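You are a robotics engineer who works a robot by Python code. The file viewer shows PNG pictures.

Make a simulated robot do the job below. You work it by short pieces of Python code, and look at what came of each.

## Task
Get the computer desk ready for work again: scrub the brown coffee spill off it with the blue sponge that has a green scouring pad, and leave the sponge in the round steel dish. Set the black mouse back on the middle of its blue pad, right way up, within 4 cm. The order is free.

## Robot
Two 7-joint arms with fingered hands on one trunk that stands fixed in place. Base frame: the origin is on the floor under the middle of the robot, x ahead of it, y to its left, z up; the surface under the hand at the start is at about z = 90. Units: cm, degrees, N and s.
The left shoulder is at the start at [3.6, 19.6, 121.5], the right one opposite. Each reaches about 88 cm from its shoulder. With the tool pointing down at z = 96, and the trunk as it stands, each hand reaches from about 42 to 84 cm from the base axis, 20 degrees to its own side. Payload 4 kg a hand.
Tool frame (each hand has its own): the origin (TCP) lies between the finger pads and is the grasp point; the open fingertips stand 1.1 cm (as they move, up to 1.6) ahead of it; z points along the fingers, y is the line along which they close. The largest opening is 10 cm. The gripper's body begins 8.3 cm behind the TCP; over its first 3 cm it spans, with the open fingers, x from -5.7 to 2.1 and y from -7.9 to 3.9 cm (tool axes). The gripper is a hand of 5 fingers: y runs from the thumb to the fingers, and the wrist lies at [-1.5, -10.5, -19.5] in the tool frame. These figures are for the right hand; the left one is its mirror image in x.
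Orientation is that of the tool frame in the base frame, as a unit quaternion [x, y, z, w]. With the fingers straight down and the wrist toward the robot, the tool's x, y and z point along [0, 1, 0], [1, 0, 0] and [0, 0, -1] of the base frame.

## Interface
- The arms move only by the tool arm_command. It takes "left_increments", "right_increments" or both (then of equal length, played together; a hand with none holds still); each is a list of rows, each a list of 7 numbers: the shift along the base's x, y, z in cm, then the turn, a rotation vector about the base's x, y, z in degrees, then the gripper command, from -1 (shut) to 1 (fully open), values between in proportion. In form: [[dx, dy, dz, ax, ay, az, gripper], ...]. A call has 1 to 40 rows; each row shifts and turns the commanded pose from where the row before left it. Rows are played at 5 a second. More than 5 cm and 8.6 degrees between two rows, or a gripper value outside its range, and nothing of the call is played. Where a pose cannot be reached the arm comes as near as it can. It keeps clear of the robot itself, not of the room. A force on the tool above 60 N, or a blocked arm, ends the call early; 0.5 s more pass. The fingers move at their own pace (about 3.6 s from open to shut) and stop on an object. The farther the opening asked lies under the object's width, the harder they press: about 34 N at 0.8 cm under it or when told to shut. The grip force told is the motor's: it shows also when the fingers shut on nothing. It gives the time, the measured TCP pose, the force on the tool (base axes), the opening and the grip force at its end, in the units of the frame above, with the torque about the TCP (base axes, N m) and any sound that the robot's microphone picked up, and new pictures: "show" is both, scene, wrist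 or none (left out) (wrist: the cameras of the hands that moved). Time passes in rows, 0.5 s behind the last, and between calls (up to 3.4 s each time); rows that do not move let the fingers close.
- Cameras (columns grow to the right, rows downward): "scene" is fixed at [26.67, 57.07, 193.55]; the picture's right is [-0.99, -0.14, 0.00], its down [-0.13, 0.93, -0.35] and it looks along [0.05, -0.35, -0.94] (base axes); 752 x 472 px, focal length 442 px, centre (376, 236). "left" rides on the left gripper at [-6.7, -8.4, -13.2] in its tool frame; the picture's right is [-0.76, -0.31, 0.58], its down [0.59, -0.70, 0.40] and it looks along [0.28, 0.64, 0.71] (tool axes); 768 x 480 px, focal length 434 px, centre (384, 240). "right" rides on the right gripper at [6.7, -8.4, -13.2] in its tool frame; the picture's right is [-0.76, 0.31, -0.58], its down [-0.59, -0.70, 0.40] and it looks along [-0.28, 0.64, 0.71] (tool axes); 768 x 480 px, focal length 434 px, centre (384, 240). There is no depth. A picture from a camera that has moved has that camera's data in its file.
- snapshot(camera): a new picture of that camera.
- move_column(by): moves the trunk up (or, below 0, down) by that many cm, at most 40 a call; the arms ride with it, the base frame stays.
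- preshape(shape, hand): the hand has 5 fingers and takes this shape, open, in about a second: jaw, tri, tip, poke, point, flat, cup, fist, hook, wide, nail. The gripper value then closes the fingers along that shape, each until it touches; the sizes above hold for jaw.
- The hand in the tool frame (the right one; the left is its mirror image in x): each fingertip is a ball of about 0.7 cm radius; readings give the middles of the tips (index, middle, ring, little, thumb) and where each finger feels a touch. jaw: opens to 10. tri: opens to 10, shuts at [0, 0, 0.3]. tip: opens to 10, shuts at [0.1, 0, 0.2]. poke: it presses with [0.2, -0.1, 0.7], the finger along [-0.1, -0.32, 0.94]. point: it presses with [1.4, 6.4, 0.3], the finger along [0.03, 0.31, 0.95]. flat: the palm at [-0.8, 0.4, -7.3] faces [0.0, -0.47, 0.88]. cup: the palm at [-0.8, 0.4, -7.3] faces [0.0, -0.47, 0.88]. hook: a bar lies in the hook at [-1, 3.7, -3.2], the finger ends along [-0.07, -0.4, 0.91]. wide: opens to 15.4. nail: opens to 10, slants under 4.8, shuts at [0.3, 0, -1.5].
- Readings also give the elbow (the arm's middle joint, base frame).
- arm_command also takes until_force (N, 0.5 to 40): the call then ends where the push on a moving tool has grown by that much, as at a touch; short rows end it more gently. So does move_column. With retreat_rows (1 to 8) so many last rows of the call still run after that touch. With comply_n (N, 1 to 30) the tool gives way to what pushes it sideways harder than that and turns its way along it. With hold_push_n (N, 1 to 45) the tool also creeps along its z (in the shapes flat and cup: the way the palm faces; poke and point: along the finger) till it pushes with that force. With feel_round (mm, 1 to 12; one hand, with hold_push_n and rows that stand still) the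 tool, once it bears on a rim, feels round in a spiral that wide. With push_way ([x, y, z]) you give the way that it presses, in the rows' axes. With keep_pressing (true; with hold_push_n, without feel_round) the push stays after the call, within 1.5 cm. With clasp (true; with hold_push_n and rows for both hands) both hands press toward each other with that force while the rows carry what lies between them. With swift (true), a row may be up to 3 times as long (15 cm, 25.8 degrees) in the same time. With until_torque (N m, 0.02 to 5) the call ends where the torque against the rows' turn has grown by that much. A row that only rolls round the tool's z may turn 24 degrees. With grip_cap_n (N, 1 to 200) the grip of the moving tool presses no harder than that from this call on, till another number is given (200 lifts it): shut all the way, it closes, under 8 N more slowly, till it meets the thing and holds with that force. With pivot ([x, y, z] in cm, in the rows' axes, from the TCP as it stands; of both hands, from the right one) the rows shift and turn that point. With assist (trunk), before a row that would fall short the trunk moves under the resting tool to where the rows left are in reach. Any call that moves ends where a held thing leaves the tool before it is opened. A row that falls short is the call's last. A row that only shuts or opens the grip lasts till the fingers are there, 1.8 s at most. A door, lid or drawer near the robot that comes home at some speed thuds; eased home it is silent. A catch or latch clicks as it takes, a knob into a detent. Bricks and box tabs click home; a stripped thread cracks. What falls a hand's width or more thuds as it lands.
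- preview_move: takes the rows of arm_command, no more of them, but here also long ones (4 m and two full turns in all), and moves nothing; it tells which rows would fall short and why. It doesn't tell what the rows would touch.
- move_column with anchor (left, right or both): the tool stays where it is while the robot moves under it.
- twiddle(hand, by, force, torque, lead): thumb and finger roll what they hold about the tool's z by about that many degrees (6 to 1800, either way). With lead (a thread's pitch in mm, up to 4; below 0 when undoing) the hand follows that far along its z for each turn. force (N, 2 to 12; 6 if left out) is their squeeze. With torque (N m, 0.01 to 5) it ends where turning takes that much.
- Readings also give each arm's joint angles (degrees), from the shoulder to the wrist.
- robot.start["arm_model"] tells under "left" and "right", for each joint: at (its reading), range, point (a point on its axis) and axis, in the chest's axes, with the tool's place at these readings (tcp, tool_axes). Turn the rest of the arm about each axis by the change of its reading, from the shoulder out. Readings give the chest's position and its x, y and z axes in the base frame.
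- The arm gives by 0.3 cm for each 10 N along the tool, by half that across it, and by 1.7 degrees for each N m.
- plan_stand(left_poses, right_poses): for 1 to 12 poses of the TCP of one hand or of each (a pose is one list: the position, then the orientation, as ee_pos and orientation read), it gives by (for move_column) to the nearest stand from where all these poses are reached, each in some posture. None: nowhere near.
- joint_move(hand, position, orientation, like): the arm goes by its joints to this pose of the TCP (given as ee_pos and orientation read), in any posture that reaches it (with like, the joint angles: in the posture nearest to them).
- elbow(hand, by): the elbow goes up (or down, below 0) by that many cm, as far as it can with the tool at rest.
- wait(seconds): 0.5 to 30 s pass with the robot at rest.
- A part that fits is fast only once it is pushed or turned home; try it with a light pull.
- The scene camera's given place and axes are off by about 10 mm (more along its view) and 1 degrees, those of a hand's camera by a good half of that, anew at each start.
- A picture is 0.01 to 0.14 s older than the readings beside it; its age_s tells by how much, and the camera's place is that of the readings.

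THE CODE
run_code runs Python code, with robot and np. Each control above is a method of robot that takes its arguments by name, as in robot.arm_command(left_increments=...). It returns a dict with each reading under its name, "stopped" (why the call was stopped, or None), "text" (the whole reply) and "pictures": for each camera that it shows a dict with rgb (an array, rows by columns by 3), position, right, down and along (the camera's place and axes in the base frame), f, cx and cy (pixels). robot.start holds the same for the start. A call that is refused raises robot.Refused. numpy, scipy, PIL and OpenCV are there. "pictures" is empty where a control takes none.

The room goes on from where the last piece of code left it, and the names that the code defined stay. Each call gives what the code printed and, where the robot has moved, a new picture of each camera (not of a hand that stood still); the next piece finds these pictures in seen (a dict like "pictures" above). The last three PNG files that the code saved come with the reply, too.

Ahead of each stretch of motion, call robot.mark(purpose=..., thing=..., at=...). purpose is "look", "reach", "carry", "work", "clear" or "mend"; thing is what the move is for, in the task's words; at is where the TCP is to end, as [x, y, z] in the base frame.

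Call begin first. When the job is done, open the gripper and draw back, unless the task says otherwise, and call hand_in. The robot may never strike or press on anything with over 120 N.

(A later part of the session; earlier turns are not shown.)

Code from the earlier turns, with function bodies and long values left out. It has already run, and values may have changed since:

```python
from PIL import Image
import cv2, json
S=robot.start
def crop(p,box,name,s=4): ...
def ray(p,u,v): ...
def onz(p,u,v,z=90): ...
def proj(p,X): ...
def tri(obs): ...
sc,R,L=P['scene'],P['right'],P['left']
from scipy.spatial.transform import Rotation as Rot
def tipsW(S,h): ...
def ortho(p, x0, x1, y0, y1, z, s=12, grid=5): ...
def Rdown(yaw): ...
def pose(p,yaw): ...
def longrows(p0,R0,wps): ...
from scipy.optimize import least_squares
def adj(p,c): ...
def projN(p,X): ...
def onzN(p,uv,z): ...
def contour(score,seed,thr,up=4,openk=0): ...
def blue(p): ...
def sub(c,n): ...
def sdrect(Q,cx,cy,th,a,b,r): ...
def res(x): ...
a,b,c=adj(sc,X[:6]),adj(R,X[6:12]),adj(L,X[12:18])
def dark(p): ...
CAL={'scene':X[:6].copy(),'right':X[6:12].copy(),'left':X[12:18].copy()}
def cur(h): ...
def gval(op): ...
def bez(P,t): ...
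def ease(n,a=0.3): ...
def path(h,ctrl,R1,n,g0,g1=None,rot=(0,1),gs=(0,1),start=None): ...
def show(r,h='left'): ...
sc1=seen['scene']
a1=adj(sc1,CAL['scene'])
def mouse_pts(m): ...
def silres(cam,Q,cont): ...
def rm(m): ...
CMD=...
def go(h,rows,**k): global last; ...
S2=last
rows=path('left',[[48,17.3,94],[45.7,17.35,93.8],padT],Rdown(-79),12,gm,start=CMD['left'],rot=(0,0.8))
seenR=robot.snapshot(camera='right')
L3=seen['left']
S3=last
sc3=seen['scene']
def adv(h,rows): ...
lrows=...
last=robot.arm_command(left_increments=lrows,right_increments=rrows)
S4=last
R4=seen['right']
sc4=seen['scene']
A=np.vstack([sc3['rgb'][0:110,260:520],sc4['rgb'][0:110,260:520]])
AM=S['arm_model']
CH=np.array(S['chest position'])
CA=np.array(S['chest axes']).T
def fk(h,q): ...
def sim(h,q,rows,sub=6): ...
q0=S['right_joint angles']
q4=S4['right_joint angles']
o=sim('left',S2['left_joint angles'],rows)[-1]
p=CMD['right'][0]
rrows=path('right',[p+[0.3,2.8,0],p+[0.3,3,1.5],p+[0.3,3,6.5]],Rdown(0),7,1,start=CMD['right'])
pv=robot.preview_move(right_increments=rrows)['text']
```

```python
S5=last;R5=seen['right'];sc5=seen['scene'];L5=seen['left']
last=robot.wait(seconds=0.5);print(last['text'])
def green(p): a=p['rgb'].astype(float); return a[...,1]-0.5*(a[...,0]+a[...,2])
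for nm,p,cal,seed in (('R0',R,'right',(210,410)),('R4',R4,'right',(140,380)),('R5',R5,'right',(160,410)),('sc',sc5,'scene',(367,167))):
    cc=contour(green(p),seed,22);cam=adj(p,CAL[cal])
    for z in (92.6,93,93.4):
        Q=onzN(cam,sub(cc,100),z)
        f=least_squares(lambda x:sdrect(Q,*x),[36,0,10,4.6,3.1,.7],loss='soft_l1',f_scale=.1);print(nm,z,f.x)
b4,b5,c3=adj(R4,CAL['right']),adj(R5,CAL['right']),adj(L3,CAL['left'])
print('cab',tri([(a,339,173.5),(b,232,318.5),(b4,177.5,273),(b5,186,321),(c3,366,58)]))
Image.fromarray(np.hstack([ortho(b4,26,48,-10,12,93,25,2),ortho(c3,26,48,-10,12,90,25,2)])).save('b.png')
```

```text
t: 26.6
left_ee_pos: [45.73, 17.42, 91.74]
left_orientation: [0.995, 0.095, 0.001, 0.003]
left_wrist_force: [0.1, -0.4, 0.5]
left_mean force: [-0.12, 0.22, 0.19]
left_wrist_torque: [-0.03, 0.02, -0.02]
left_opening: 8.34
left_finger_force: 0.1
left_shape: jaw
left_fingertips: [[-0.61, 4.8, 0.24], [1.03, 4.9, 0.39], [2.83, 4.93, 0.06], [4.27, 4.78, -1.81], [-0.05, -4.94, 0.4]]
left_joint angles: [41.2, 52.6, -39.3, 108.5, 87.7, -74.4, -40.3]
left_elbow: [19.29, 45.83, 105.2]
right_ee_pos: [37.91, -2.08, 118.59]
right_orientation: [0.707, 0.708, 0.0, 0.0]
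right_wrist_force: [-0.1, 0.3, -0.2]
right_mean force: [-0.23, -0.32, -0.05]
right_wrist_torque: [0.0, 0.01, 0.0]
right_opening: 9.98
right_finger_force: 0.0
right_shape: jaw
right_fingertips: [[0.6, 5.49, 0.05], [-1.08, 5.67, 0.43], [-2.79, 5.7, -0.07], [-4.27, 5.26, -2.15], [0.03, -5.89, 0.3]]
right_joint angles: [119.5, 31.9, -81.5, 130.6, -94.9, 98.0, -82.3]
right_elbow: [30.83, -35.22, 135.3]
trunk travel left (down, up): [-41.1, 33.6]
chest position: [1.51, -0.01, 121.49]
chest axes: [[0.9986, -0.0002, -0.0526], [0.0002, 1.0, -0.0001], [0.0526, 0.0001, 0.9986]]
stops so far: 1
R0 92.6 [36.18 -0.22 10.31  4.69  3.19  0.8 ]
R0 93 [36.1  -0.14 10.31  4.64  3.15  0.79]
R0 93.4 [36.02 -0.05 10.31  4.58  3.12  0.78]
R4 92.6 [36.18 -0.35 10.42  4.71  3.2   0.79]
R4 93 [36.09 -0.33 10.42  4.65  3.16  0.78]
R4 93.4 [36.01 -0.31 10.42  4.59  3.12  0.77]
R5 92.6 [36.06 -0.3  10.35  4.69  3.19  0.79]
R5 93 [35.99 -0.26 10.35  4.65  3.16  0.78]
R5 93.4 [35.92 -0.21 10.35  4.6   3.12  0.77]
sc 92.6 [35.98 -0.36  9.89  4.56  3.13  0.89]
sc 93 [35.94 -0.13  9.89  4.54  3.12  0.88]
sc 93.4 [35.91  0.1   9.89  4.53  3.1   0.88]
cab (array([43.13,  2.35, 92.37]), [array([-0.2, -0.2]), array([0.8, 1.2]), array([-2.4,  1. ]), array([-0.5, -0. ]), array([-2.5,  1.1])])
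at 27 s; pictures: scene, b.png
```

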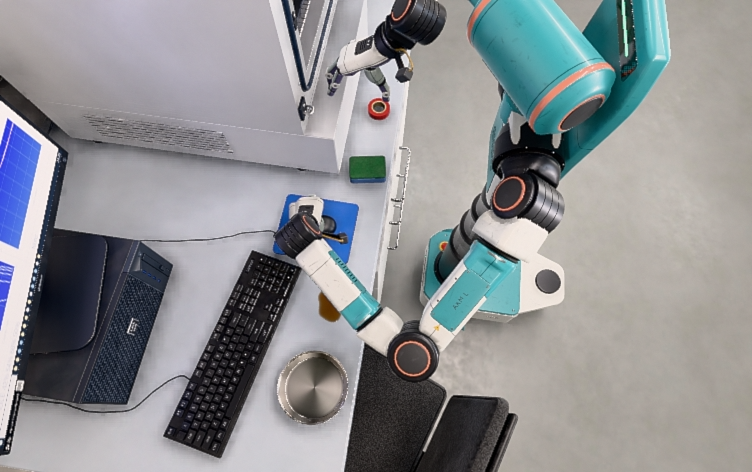

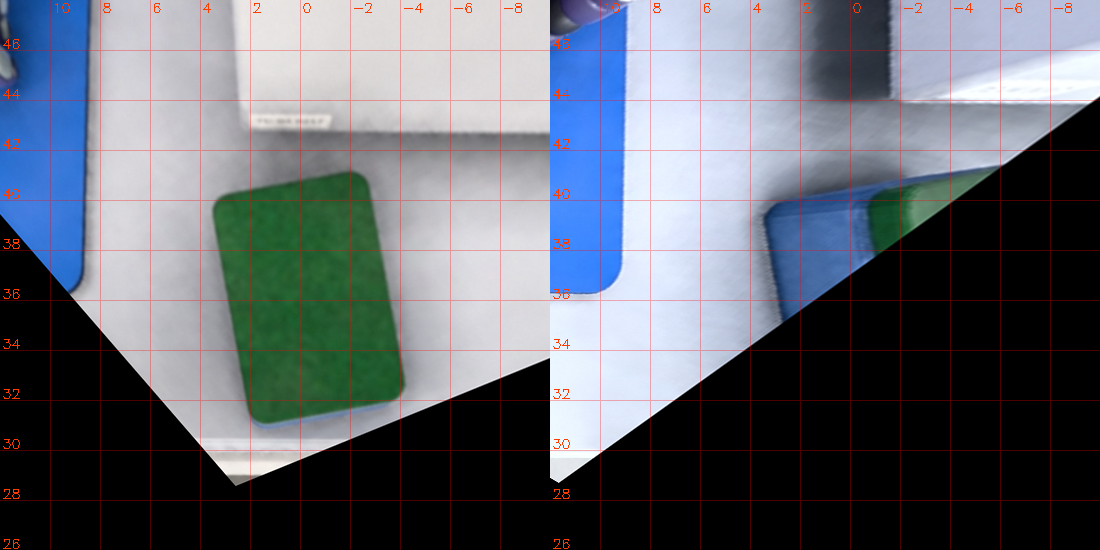

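```python
CMD['left']=cur('left')
YS=-79.7
spT=np.array([35.1,-0.4,91.9])
rows=path('left',[[45.7,17.4,98.5],[37,16.5,98],[32.5,14,97],[34.8,5,96.8],[35.05,-0.4,95.3]],Rdown(YS),14,gval(8.4),gval(9.2),start=CMD['left'])
p,Rc=CMD['left']
body=np.array([[5.3,5.5,-2],[5.8,4,-8],[3.6,6.3,0],[0,-5.5,1],[1,5.5,1.1]])
for r in rows:
    p=p+r[:3];print(p,(p+Rc.apply(body))[:3].ravel())
print(robot.preview_move(left_increments=rows+[[0,0,-3.4,0,0,0,0.8]])['text'])
q=sim('left',last['left_joint angles'],rows+[[0,0,-3.4,0,0,0,0.8]])[-1];print(q,fk('left',q)[2][3])
for y1,y2 in((-80,-80),(-60,-40),(-90,-60),(0,0),(-10,-10)):
    w=[([34.5,3,96],Rdown(YS),0),([34.5,18,96],Rdown((YS+y1)/2),0),([38,36,92],Rdown(y1),0),([36,38,92],Rdown(y1),0),([38,38,99],Rdown(y1),0),([39,55,99],Rdown(y2),0),([39,55,92.3],Rdown(y2),0),([39,55,104],Rdown(y2),0)]
    os_=sim('left',q,longrows(spT,Rdown(YS),w),sub=25);print(y1,y2)
    for o in os_: print('  ',o,fk('left',o)[2][3])
crop(sc1,(330,280,560,472),'a.png',5)
Image.fromarray(np.hstack([ortho(a1,26,54,22,66,90,25,2)])).save('b.png')
```

```text
[45.71 17.42 92.26] [ 51.95  13.03  94.3   52.14  14.63 100.29  50.43  11.91  92.3 ]
[45.42 17.38 93.57] [ 51.66  12.99  95.62  51.85  14.59 101.61  50.14  11.87  93.62]
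[44.33 17.2  95.24] [ 50.57  12.82  97.28  50.76  14.42 103.27  49.06  11.7   95.28]
[42.36 16.75 96.49] [ 48.6   12.37  98.53  48.79  13.97 104.53  47.09  11.25  96.54]
[40.11 15.93 97.13] [ 46.35  11.55  99.17  46.54  13.15 105.16  44.83  10.43  97.17]
[37.98 14.66 97.32] [ 44.22  10.27  99.37  44.41  11.87 105.36  42.71   9.15  97.37]
[36.27 12.86 97.25] [ 42.51   8.47  99.29  42.71  10.08 105.28  41.     7.36  97.29]
[35.19 10.64 97.02] [ 41.43   6.25  99.06  41.62   7.86 105.05  39.91   5.13  97.07]
[34.69  8.22 96.74] [ 40.93   3.83  98.78  41.12   5.44 104.77  39.42   2.71  96.78]
[34.6   5.75 96.42] [ 40.84   1.37  98.46  41.03   2.97 104.45  39.32   0.25  96.46]
[34.73  3.39 96.08] [ 40.97  -1.    98.12  41.16   0.6  104.11  39.46  -2.12  96.12]
[34.91  1.42 95.73] [ 41.15  -2.97  97.77  41.34  -1.37 103.76  39.64  -4.09  95.77]
[35.02  0.1  95.43] [ 41.26  -4.28  97.47  41.45  -2.68 103.46  39.75  -5.4   95.48]
[35.05 -0.4  95.3 ] [ 41.29  -4.79  97.34  41.48  -3.18 103.33  39.78  -5.9   95.34]
every row is in reach
left fingertips at the last pose, as now bent (base frame): [[35.3, -5.3, 91.7], [37.0, -5.1, 91.5], [38.6, -4.8, 91.9], [40.1, -4.4, 93.7], [34.1, 4.5, 91.6]]
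[ 42.73  36.05 -53.71 129.53  62.66 -77.28  -5.7 ] [ 23.72  37.86 100.11]
-80 -80
   [ 45.18  41.46 -48.33 134.25  70.75 -79.69  -4.88] [ 23.45  40.67 102.59]
   [ 32.06  70.55 -33.25 133.17  93.18 -66.93 -30.09] [ 12.21  51.46 111.27]
   [ 19.19  87.54 -30.32 107.49 119.37 -61.94 -74.  ] [  7.03  53.87 119.24]
   [ 16.67  94.81 -33.85 107.98 127.52 -57.38 -82.07] [  5.84  53.99 123.15]
   [ 21.27  93.61 -25.24 106.8  126.61 -68.24 -74.07] [  6.01  53.98 123.08]
   [ 28.63  83.31 -21.43  70.88 119.98 -95.21 -94.14] [  8.42  53.61 118.02]
   [ 23.64  80.18 -23.7   68.52 119.28 -89.27 -99.59] [  8.76  53.26 115.77]
   [  35.17   83.26  -19.43   71.12  118.06 -101.83  -89.3 ] [  8.77  53.61 118.66]
-60 -40
   [ 45.18  41.46 -48.33 134.25  70.75 -79.69  -4.88] [ 23.45  40.67 102.59]
   [ 29.65  73.14 -32.39 136.69  86.62 -62.41 -17.91] [ 11.13  52.02 112.26]
   [ 18.82  96.87 -37.62 114.68 119.37 -41.37 -57.7 ] [  5.37  53.94 124.22]
   [ 20.68 102.29 -44.13 114.88 128.41 -38.46 -67.4 ] [  4.15  53.63 127.05]
   [ 23.03 104.16 -34.85 114.04 129.46 -47.83 -60.92] [  3.71  53.35 128.55]
   [ 27.69 105.69 -45.78  89.27 141.65 -51.56 -71.03] [  2.59  53.28 128.8 ]
   [ 26.38 100.42 -50.82  87.27 141.78 -45.91 -75.94] [  3.89  53.83 125.72]
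   [ 28.14 108.87 -41.03  89.42 141.73 -56.48 -67.6 ] [  1.83  52.77 130.7 ]
-90 -60
   [ 45.18  41.46 -48.33 134.25  70.75 -79.69  -4.88] [ 23.45  40.67 102.59]
   [ 33.37  69.08 -33.79 131.42  95.87 -69.68 -35.58] [ 12.85  51.1  110.74]
   [ 22.58  82.12 -29.36 104.22 117.04 -72.78 -80.16] [  8.24  53.44 116.46]
   [ 18.15  89.26 -30.55 104.9  123.65 -68.38 -86.77] [  6.72  53.95 120.16]
   [ 26.04  86.37 -24.35 103.56 122.48 -80.2  -78.47] [  7.56  53.82 119.33]
   [ 22.23  97.8  -33.05  79.57 137.44 -70.73 -85.56] [  5.08  53.88 125.08]
   [ 19.94  92.95 -36.7   77.48 136.52 -65.62 -90.11] [  6.01  54.02 122.06]
   [ 23.34 100.1  -28.28  79.74 137.08 -75.73 -81.71] [  4.58  53.69 126.64]
0 0
   [ 45.18  41.46 -48.33 134.25  70.75 -79.69  -4.88] [ 23.45  40.67 102.59]
   [ 24.08  74.56 -30.2  146.73  60.28 -63.6   24.45] [  9.94  52.32 112.44]
   [ 16.55 103.28 -41.89 135.22  39.63 -38.71  66.7 ] [  4.48  53.52 127.66]
   [ 18.6  109.36 -48.81 135.68  35.54 -31.52  70.73] [  3.11  52.79 130.81]
   [ 14.14 119.38 -35.04 135.55  56.01 -28.06  62.08] [  3.14  50.41 136.9 ]
   [-15.84 140.54 -45.99 107.32  64.66  23.03  60.25] [ 13.76  43.15 144.47]
   [-15.49 127.07 -41.11 105.43  67.07  13.    49.24] [ 11.89  48.24 138.77]
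   [-15.65 149.21 -49.57 107.41  61.87  30.39  68.31] [ 14.57  39.2  147.57]
-10 -10
   [ 45.18  41.46 -48.33 134.25  70.75 -79.69  -4.88] [ 23.45  40.67 102.59]
   [ 24.76  75.23 -30.51 145.18  64.8  -61.46  17.48] [  9.9   52.44 112.86]
   [ 18.2  104.43 -43.94 132.45  48.34 -30.4   50.47] [  4.07  53.41 128.25]
   [ 19.81 110.06 -50.26 132.73  45.79 -23.26  52.58] [  2.76  52.69 131.12]
   [ 11.66 121.87 -35.4  132.54  68.47 -18.47  42.42] [  3.61  49.72 138.2 ]
   [-23.06 143.61 -47.06 103.41  64.91  35.18  55.15] [ 17.07  41.8  144.11]
   [-26.88 133.49 -40.94 101.52  68.28  28.04  46.06] [ 16.7   45.92 139.47]
   [-20.87 150.44 -50.92 103.51  61.97  40.89  61.97] [ 17.02  38.63 146.85]
at 27 s; pictures: scene, a.png, b.png
```

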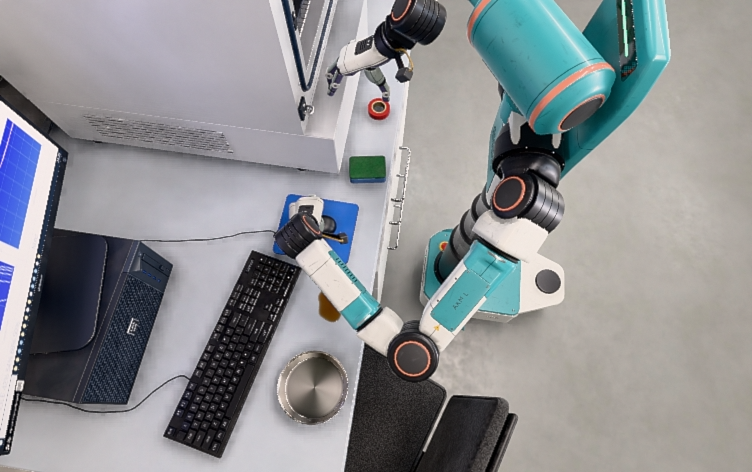

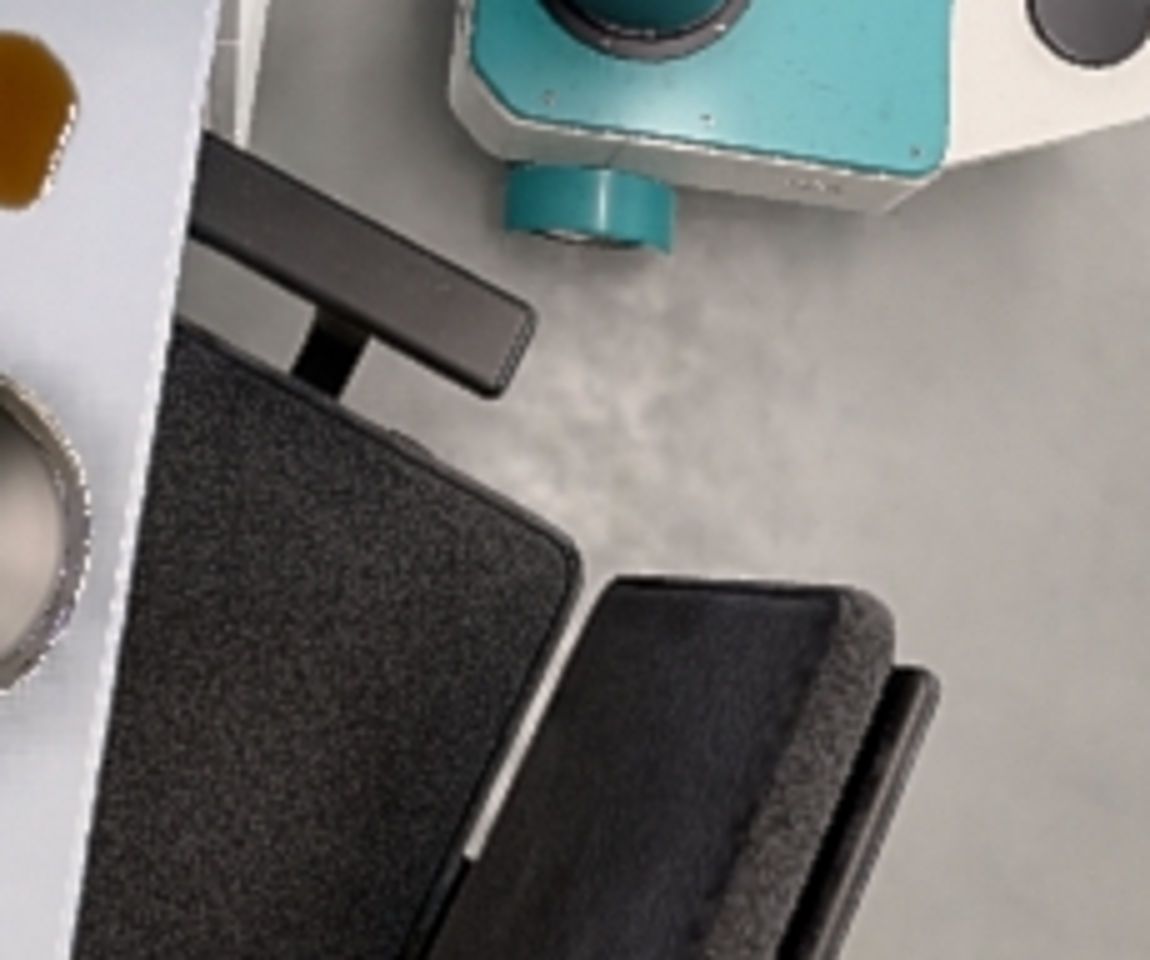

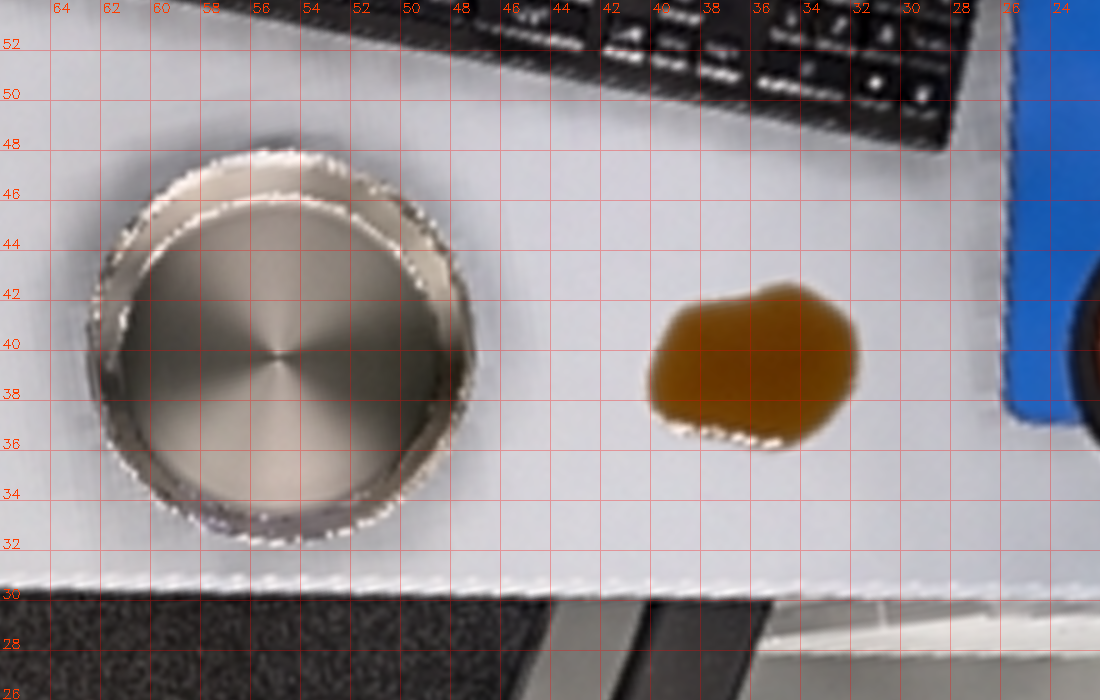

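```python
robot.mark(purpose='reach',thing='blue sponge',at=spT.tolist())
go('left',rows)
sn=robot.snapshot(camera='right');Image.fromarray(sn['pictures']['right']['rgb']).save('a.png')
```

```text
t: 29.7
left_ee_pos: [35.11, -0.27, 95.48]
left_orientation: [0.996, 0.086, -0.002, -0.001]
left_wrist_force: [-0.5, -0.5, 0.3]
left_wrist_torque: [-0.01, 0.01, 0.0]
left_opening: 9.17
left_finger_force: 0.0
left_shape: jaw
left_fingertips: [[-0.63, 5.08, 0.13], [1.1, 5.31, 0.46], [2.78, 5.33, -0.09], [4.29, 4.9, -1.92], [0.05, -5.35, 0.33]]
left_joint angles: [46.7, 35.3, -51.6, 130.8, 66.9, -80.8, -3.3]
left_elbow: [25.32, 37.19, 101.45]
left joints allow a turn about the tool's z of: [80.0, -70.0]
chest position: [1.51, -0.03, 121.49]
stops so far: 1
at 30 s; pictures: scene, left, a.png
```

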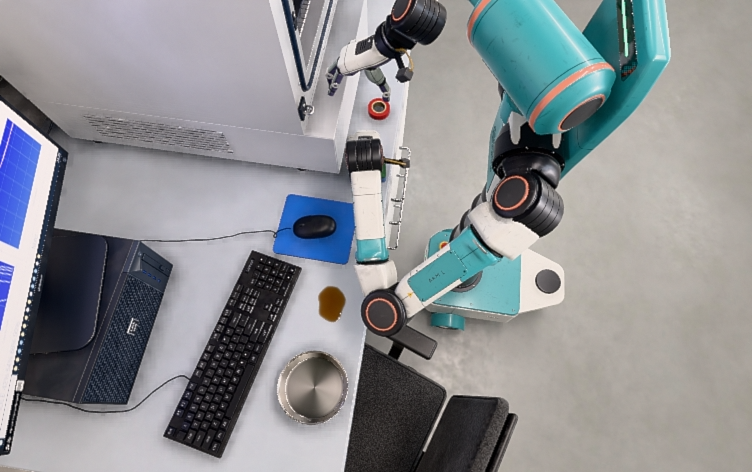

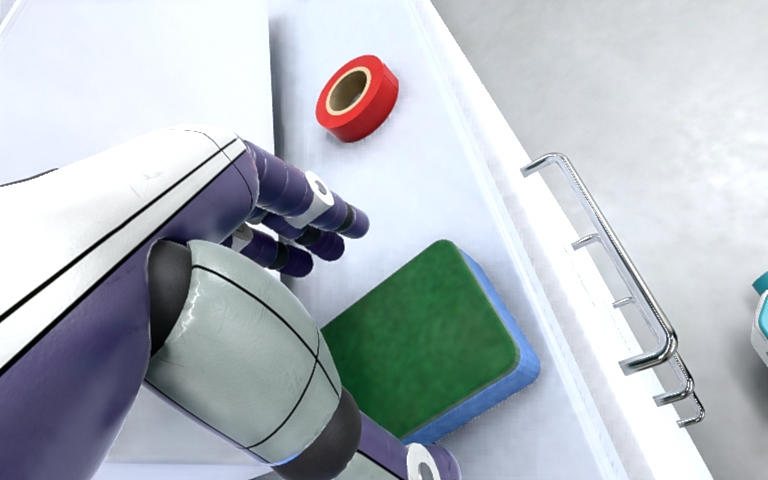

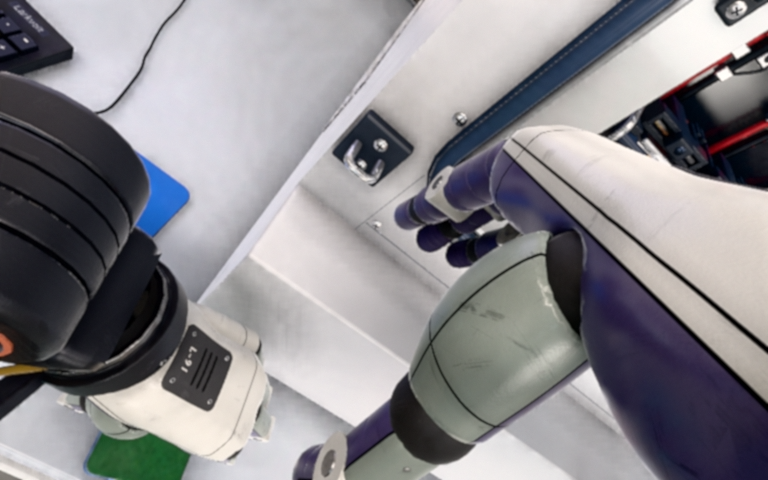

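```python
L6=seen['left'];sc6=seen['scene'];c6=adj(L6,CAL['left'])
Image.fromarray(ortho(c6,26,48,-10,12,93.1,25,2)).save('b.png')
robot.mark(purpose='reach',thing='blue sponge',at=spT.tolist())
gs=gval(4.6)
rows=path('left',[spT],Rdown(YS),5,gval(9.2),gval(8.4),gs=(0.5,1),start=CMD['left'])+[[0,0,0,0,0,0,gs]]*3
go('left',rows,grip_cap_n=22)
```

```text
t: 33.2
left_ee_pos: [35.17, -0.37, 92.04]
left_orientation: [0.996, 0.087, -0.001, -0.001]
left_wrist_force: [0.0, -0.5, -0.3]
left_mean force: [0.08, -0.14, -0.36]
left_wrist_torque: [0.03, 0.01, 0.0]
left_opening: 3.44
left_finger_force: 2.0
left_shape: jaw
left_fingertips: [[-0.62, 2.22, 0.41], [1.12, 2.12, 0.42], [2.75, 1.84, 0.15], [4.28, 1.78, -1.09], [-0.2, -3.13, 0.31]]
left_joint angles: [43.1, 36.0, -53.6, 129.0, 63.3, -77.2, -6.2]
left_elbow: [23.76, 37.76, 100.22]
left joints allow a turn about the tool's z of: [200.0, -70.0]
chest position: [1.5, -0.02, 121.49]
stops so far: 1
at 33 s; pictures: scene, left, b.png
```

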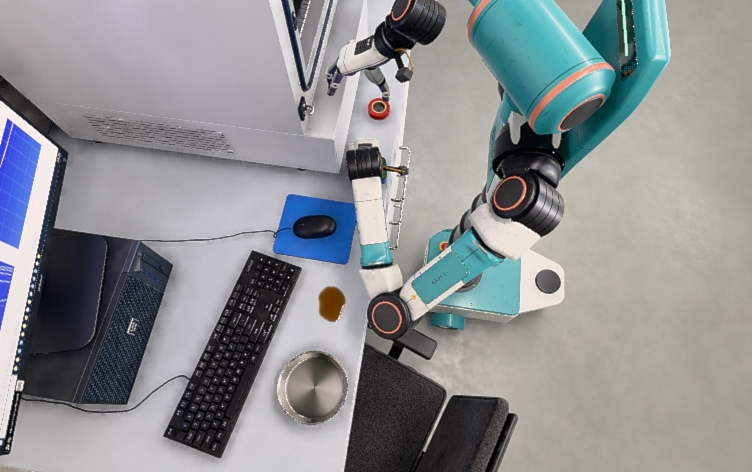

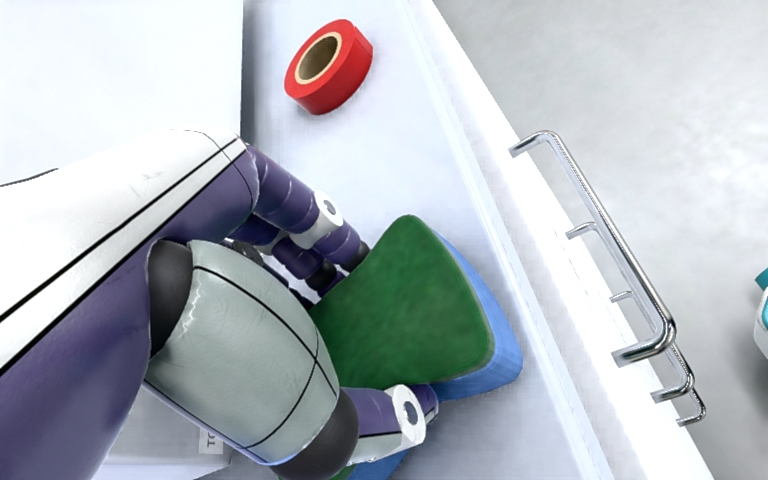

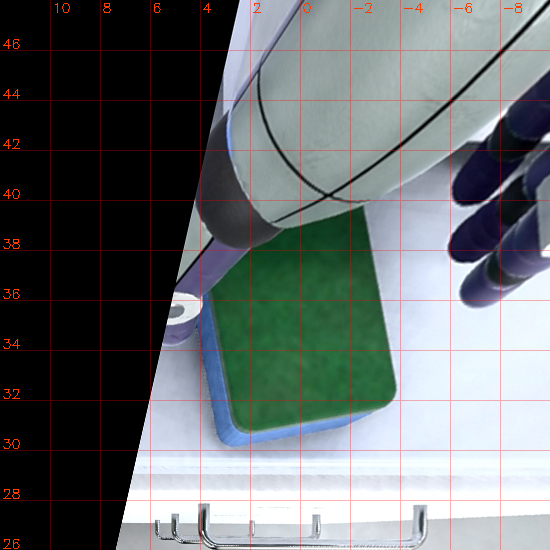

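```python
L7=seen['left'];S7=last
sn=robot.snapshot(camera='right');print(sn['text']);crop(sn['pictures']['right'],(0,260,330,480),'a.png',3)
crop(L7,(260,170,560,480),'b.png',3)
c7=adj(L7,CAL['left'])
Image.fromarray(np.hstack([ortho(c7,26,44,-9,9,93.1,30,2),ortho(c7,26,44,-9,9,90,30,2)])).save('c.png')
```

```text
taken
at 33 s; pictures: a.png, b.png, c.png
```

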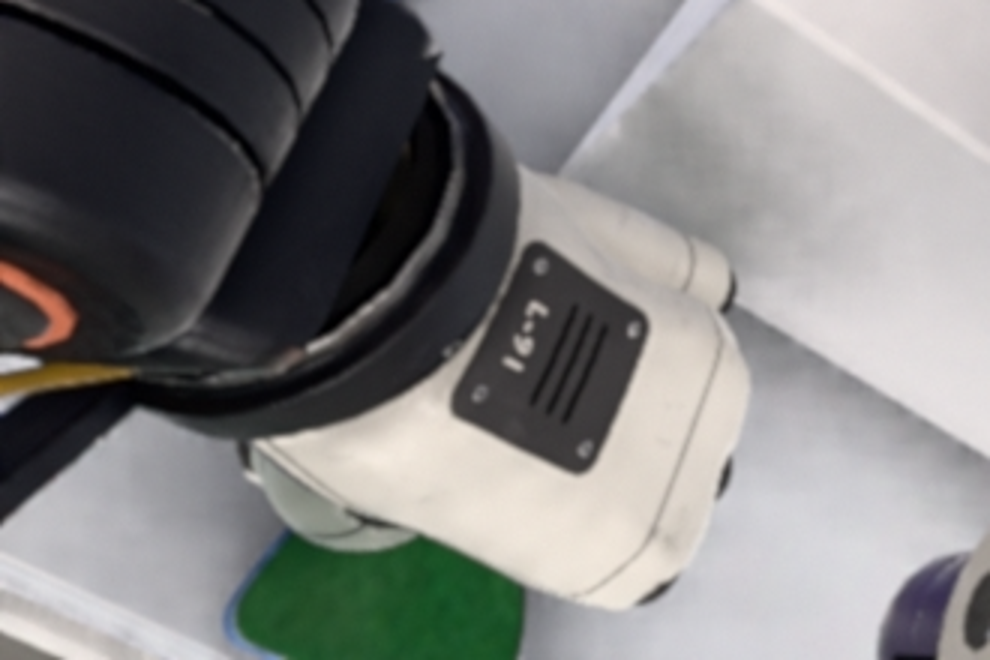

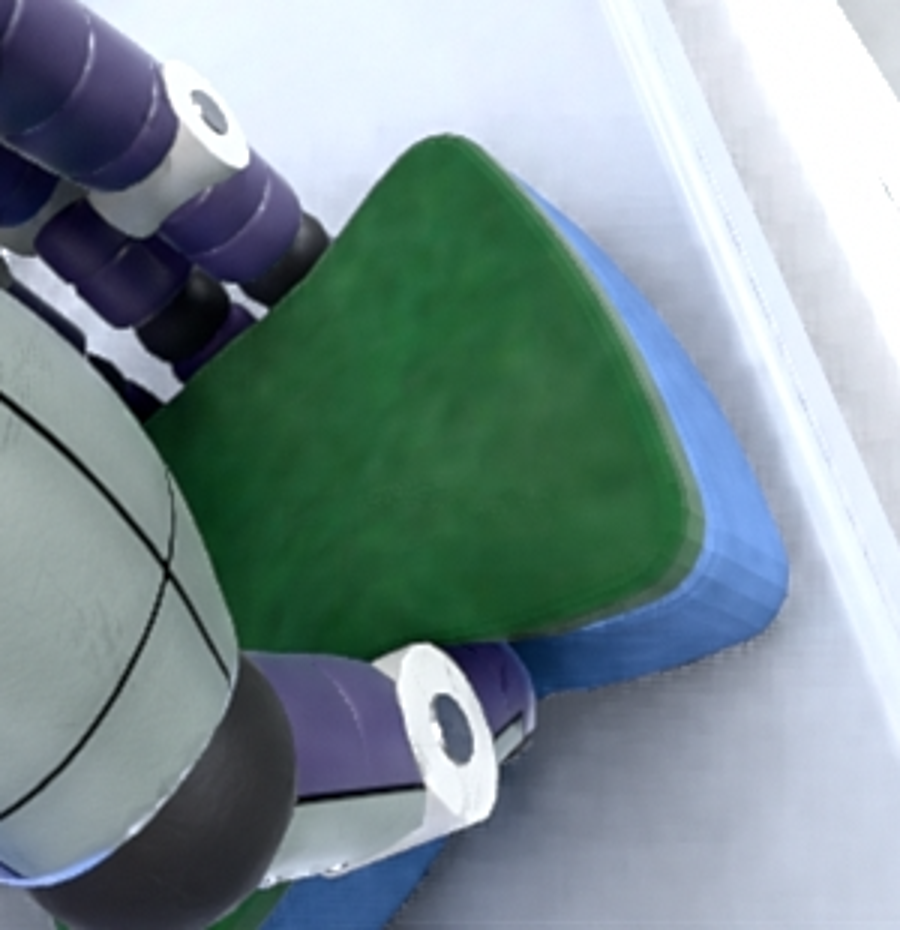

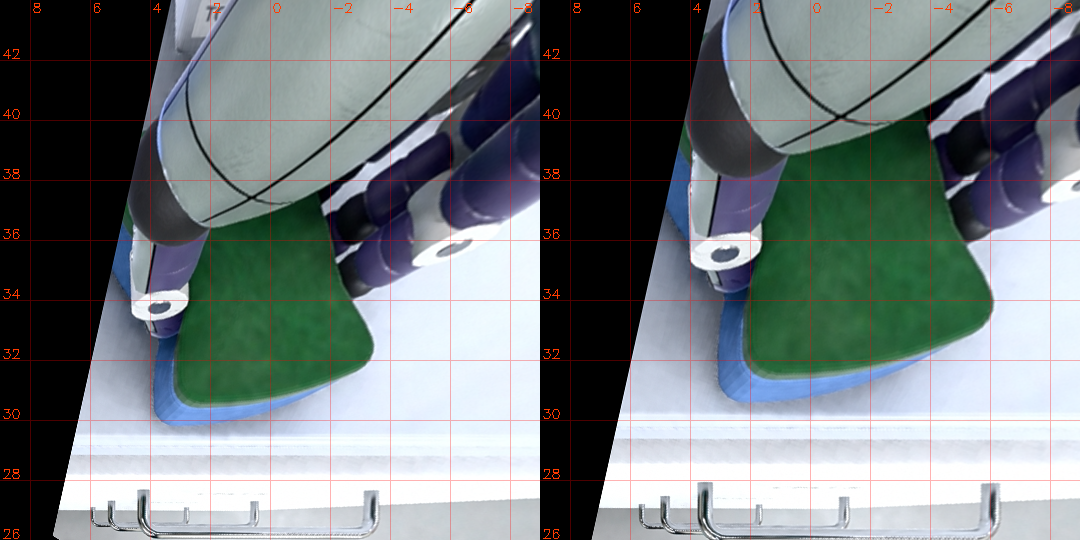

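```python
gs2=gval(4.0)
T=np.array([38.4,33.0,92.7])
rows=path('left',[[35,-0.4,98.5],[34.5,5,98],[34.5,22,98],[38.4,32.5,98.5],T],Rdown(-90),17,gs,gs2,rot=(0.35,0.9),gs=(0.3,0.6),start=CMD['left'])
p=CMD['left'][0]
print(np.cumsum(np.array(rows)[:,:3],0)+p)
pv=robot.preview_move(left_increments=rows)['text'];print(pv)
if pv.startswith('every row'):
    robot.mark(purpose='carry',thing='blue sponge',at=T.tolist())
    go('left',rows)
```

```text
[[35.09 -0.39 92.41]
 [35.06 -0.17 93.72]
 [34.98  0.88 95.41]
 [34.91  3.09 96.62]
 [34.91  5.84 97.26]
 [34.98  8.7  97.58]
 [35.12 11.58 97.74]
 [35.33 14.45 97.8 ]
 [35.59 17.32 97.78]
 [35.92 20.18 97.67]
 [36.31 23.03 97.47]
 [36.78 25.85 97.13]
 [37.31 28.57 96.56]
 [37.84 30.88 95.66]
 [38.24 32.38 94.4 ]
 [38.39 32.92 93.21]
 [38.4  33.   92.7 ]]
every row is in reach
left fingertips at the last pose, as now bent (base frame): [[37.7, 30.7, 92.3], [39.4, 30.8, 92.3], [41.1, 31.1, 92.6], [42.6, 31.1, 93.8], [38.2, 36.1, 92.5]]
t: 37.3
left_ee_pos: [38.24, 32.99, 92.73]
left_orientation: [1.0, 0.002, 0.0, -0.001]
left_wrist_force: [-0.1, 0.9, 0.2]
left_wrist_torque: [0.04, 0.02, 0.02]
left_opening: 3.16
left_finger_force: 0.6
left_shape: jaw
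left_fingertips: [[-0.56, 2.5, 0.38], [1.13, 2.37, 0.39], [2.81, 1.99, 0.1], [4.36, 1.9, -1.03], [0.02, -3.12, 0.47]]
left_joint angles: [24.5, 77.5, -27.8, 107.0, 112.2, -74.9, -72.8]
left_elbow: [9.21, 52.7, 114.13]
left joints allow a turn about the tool's z of: [130.0, -50.0]
chest position: [1.5, -0.01, 121.49]
stops so far: 1
at 37 s; pictures: scene, left
```

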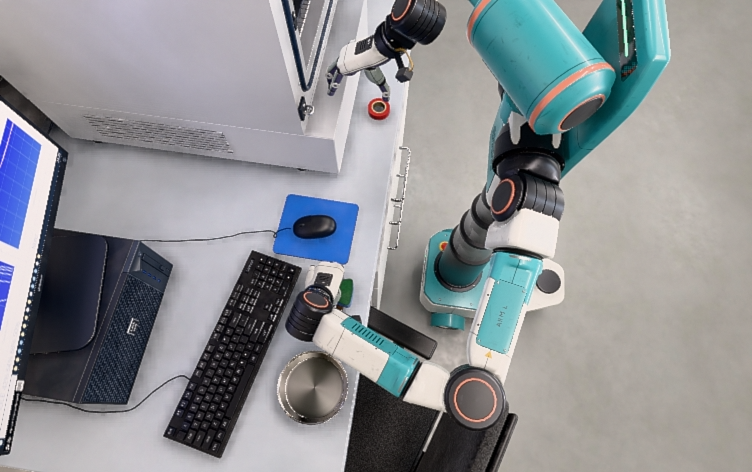

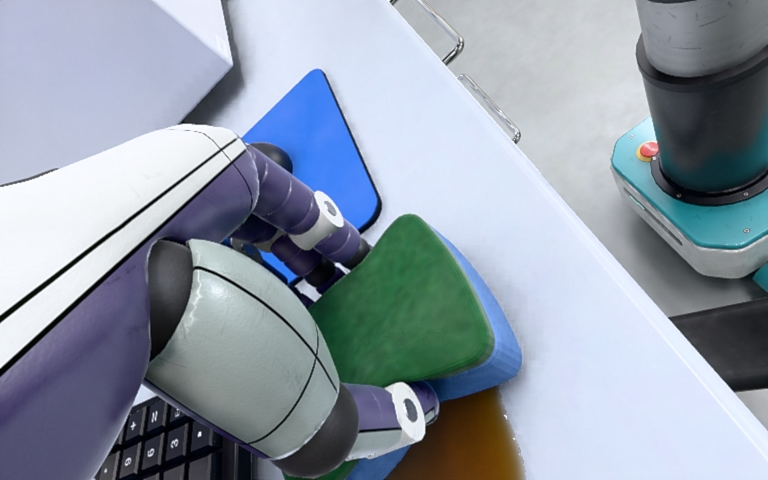

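```python
L8=seen['left']
robot.mark(purpose='work',thing='brown coffee spill',at=[38.4,33,91.4])
go('left',[[0,0,-0.4,0,0,0,gs2]]+[[0,0,-0.18,0,0,0,gs2]]*5,until_force=7)
```

```text
t: 38.7
left_ee_pos: [38.22, 33.0, 91.72]
left_orientation: [1.0, 0.002, 0.001, -0.001]
left_wrist_force: [-0.1, -0.6, 4.2]
left_wrist_torque: [0.05, 0.01, 0.0]
left_opening: 3.16
left_finger_force: 1.5
left_shape: jaw
left_fingertips: [[-0.56, 2.5, 0.38], [1.13, 2.37, 0.39], [2.81, 1.99, 0.1], [4.36, 1.9, -1.03], [-0.17, -3.21, 0.41]]
left_joint angles: [23.9, 76.7, -28.2, 106.4, 111.3, -74.3, -73.5]
left_elbow: [9.63, 52.46, 113.86]
left joints allow a turn about the tool's z of: [130.0, -50.0]
chest position: [1.48, -0.03, 121.49]
stops so far: 1
at 39 s; pictures: scene, left
```

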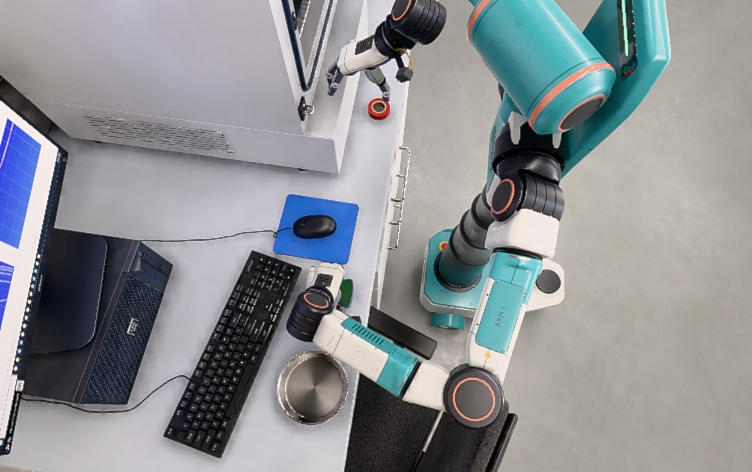

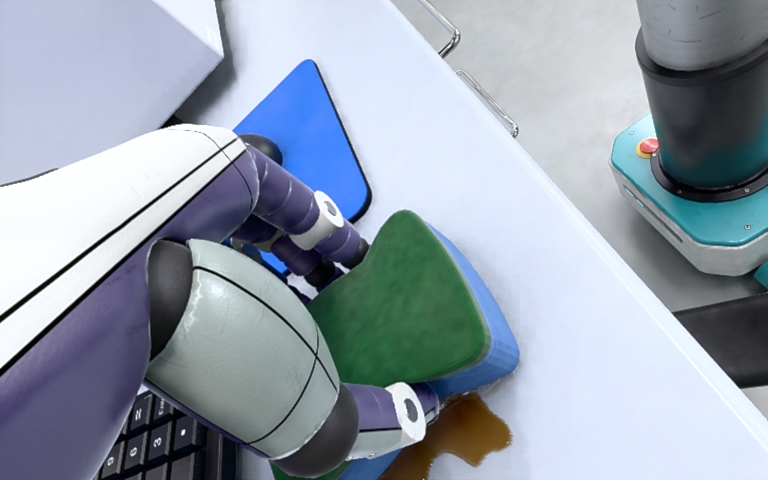

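```python
def strokes(pts,n=7,g=None):
    p=CMD['left'][0].copy();rows=[]
    for q in pts:
        q=np.array(q,float);e=np.diff((1-np.cos(np.linspace(0,np.pi,n+1)))/2)
        rows+=[list(map(float,(q-p)*k))+[0,0,0,g] for k in e];p=q
    return rows
print(CMD['left'][0])
robot.mark(purpose='work',thing='brown coffee spill',at=[38.4,31,91.35])
go('left',strokes([[38.3,40.3,91.35],[38.5,31,91.35],[38.3,40.3,91.35],[38.4,31,91.35]],7,gs2))
crop(last['pictures']['left'],(260,170,640,480),'b.png',3)
```

```text
[38.4 33.  91.4]
t: 44.6
left_ee_pos: [38.37, 30.99, 91.55]
left_orientation: [1.0, 0.001, 0.001, -0.003]
left_wrist_force: [-0.9, 2.2, 4.6]
left_wrist_torque: [0.15, -0.01, 0.03]
left_opening: 3.28
left_finger_force: 1.3
left_shape: jaw
left_fingertips: [[-0.56, 2.5, 0.38], [1.13, 2.37, 0.39], [2.75, 1.92, 0.02], [4.36, 1.9, -1.03], [-0.17, -3.21, 0.41]]
left_joint angles: [25.5, 75.1, -29.6, 108.7, 108.9, -73.6, -69.8]
left_elbow: [10.15, 52.57, 112.64]
left joints allow a turn about the tool's z of: [140.0, -50.0]
chest position: [1.61, 0.04, 121.31]
stops so far: 1
Traceback (most recent call last):
  File "code23", line 11, in <module>
    crop(last['pictures']['left'],(260,170,640,480),'b.png',3)
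         ~~~~~~~~~~~~~~~~^^^^^^^^
KeyError: 'left'
at 45 s; pictures: scene, left
```

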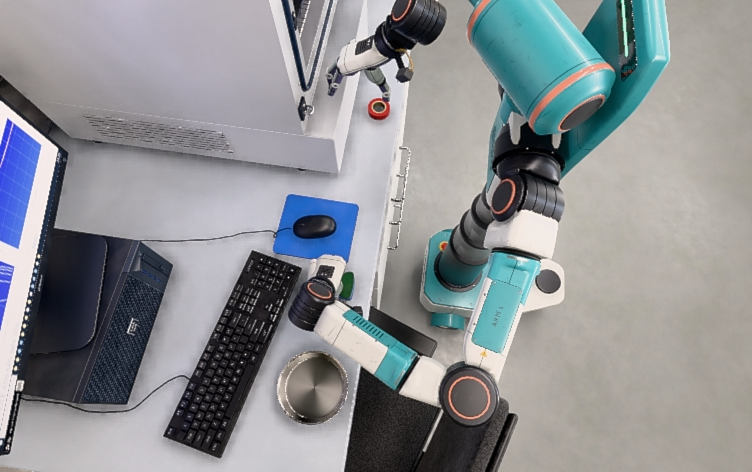

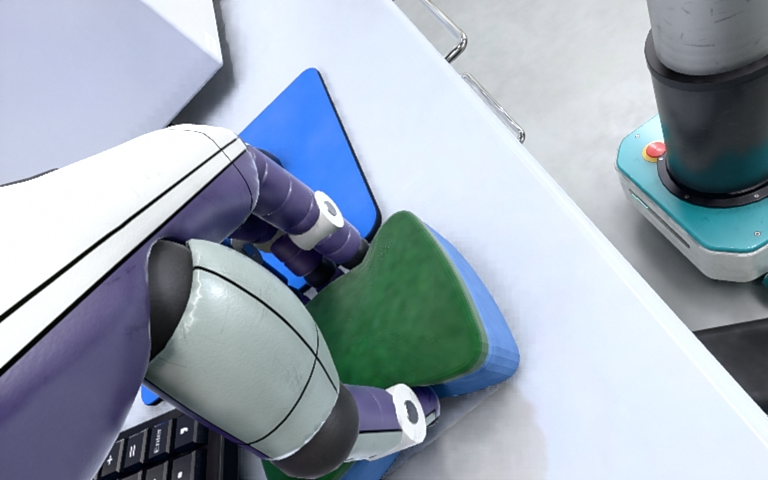

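```python
L9=seen['left'];c9=adj(L9,CAL['left'])
def avgsnap(cam,n=4):
    ps=[robot.snapshot(camera=cam)['pictures'][cam] for _ in range(n)]
    q=dict(ps[-1]);q['rgb']=np.mean([p['rgb'].astype(float) for p in ps],0).round().astype(np.uint8);return q
def brown(im,lo=-22,hi=10):
    a=cv2.GaussianBlur(im.astype(np.float32),(0,0),1.2);d=a[...,0]-a[...,2]
    return cv2.applyColorMap(np.clip((d-lo)/(hi-lo)*255,0,255).astype(np.uint8),cv2.COLORMAP_JET)[...,::-1]
crop(L9,(340,300,640,480),'a.png',4)
o=ortho(c9,28,48,24,46,90,28,2)
Image.fromarray(np.hstack([o,ortho(dict(c9,rgb=brown(L9['rgb'])),28,48,24,46,90,28,2)])).save('b.png')
for u,v in((500,440),(480,460),(520,420),(580,440),(460,420),(560,300)): print(u,v,L9['rgb'][v-4:v+4,u-4:u+4].mean((0,1)))
```

```text
500 440 [190.75 193.06 201.05]
480 460 [187.98 190.72 197.33]
520 420 [194.48 197.88 204.97]
580 440 [226.95 239.55 254.83]
460 420 [124.77 128.06 136.98]
560 300 [226.19 235.05 254.59]
at 45 s; pictures: a.png, b.png
```

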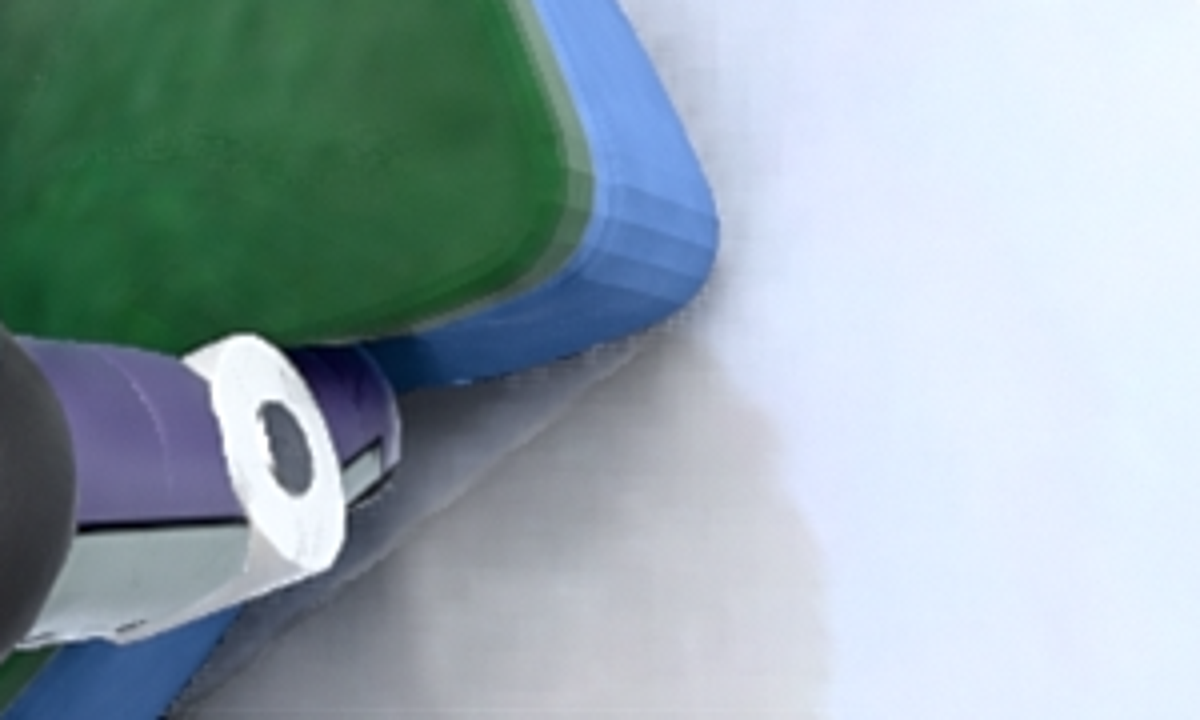

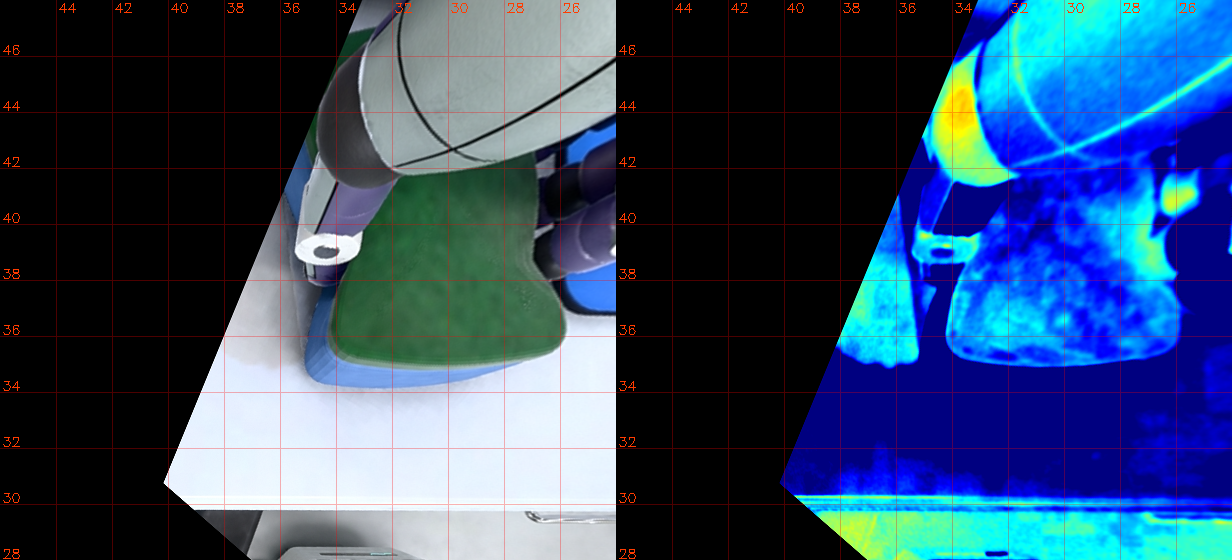

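```python
def slow(q,n,g):
    p=CMD['left'][0];e=np.diff(np.r_[0,ease(n,0.1)])
    return [list(map(float,(np.array(q)-p)*k))+[0,0,0,g] for k in e]
robot.mark(purpose='work',thing='brown coffee spill',at=[38.3,41.2,91.35])
go('left',slow([38.3,41.2,91.35],28,gs2))
L10=avgsnap('left',2);c10=adj(L10,CAL['left']);sc10=avgsnap('scene',4);a10=adj(sc10,CAL['scene'])
Image.fromarray(np.hstack([ortho(c10,28,48,24,48,90,26,2),ortho(dict(c10,rgb=brown(L10['rgb'],-32,0)),28,48,24,48,90,26,2)])).save('b.png')
Image.fromarray(np.hstack([ortho(a10,28,48,24,48,90,26,2),ortho(dict(a10,rgb=brown(sc10['rgb'],-15,15)),28,48,24,48,90,26,2)])).save('a.png')
```

```text
t: 50.6
left_ee_pos: [38.28, 40.9, 91.57]
left_orientation: [1.0, 0.001, 0.001, 0.0]
left_wrist_force: [-1.7, -3.3, 4.4]
left_wrist_torque: [0.01, -0.06, -0.01]
left_opening: 3.16
left_finger_force: 1.1
left_shape: jaw
left_fingertips: [[-0.61, 2.62, 0.33], [1.13, 2.37, 0.39], [2.75, 2.03, 0.06], [4.36, 1.9, -1.03], [-0.3, -2.99, 0.48]]
left_joint angles: [21.4, 80.4, -26.5, 94.4, 117.4, -79.1, -87.3]
left_elbow: [8.18, 53.11, 115.6]
left joints allow a turn about the tool's z of: [110.0, -100.0]
chest position: [1.47, -0.04, 121.51]
stops so far: 1
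at 51 s; pictures: scene, left, b.png, a.png
```

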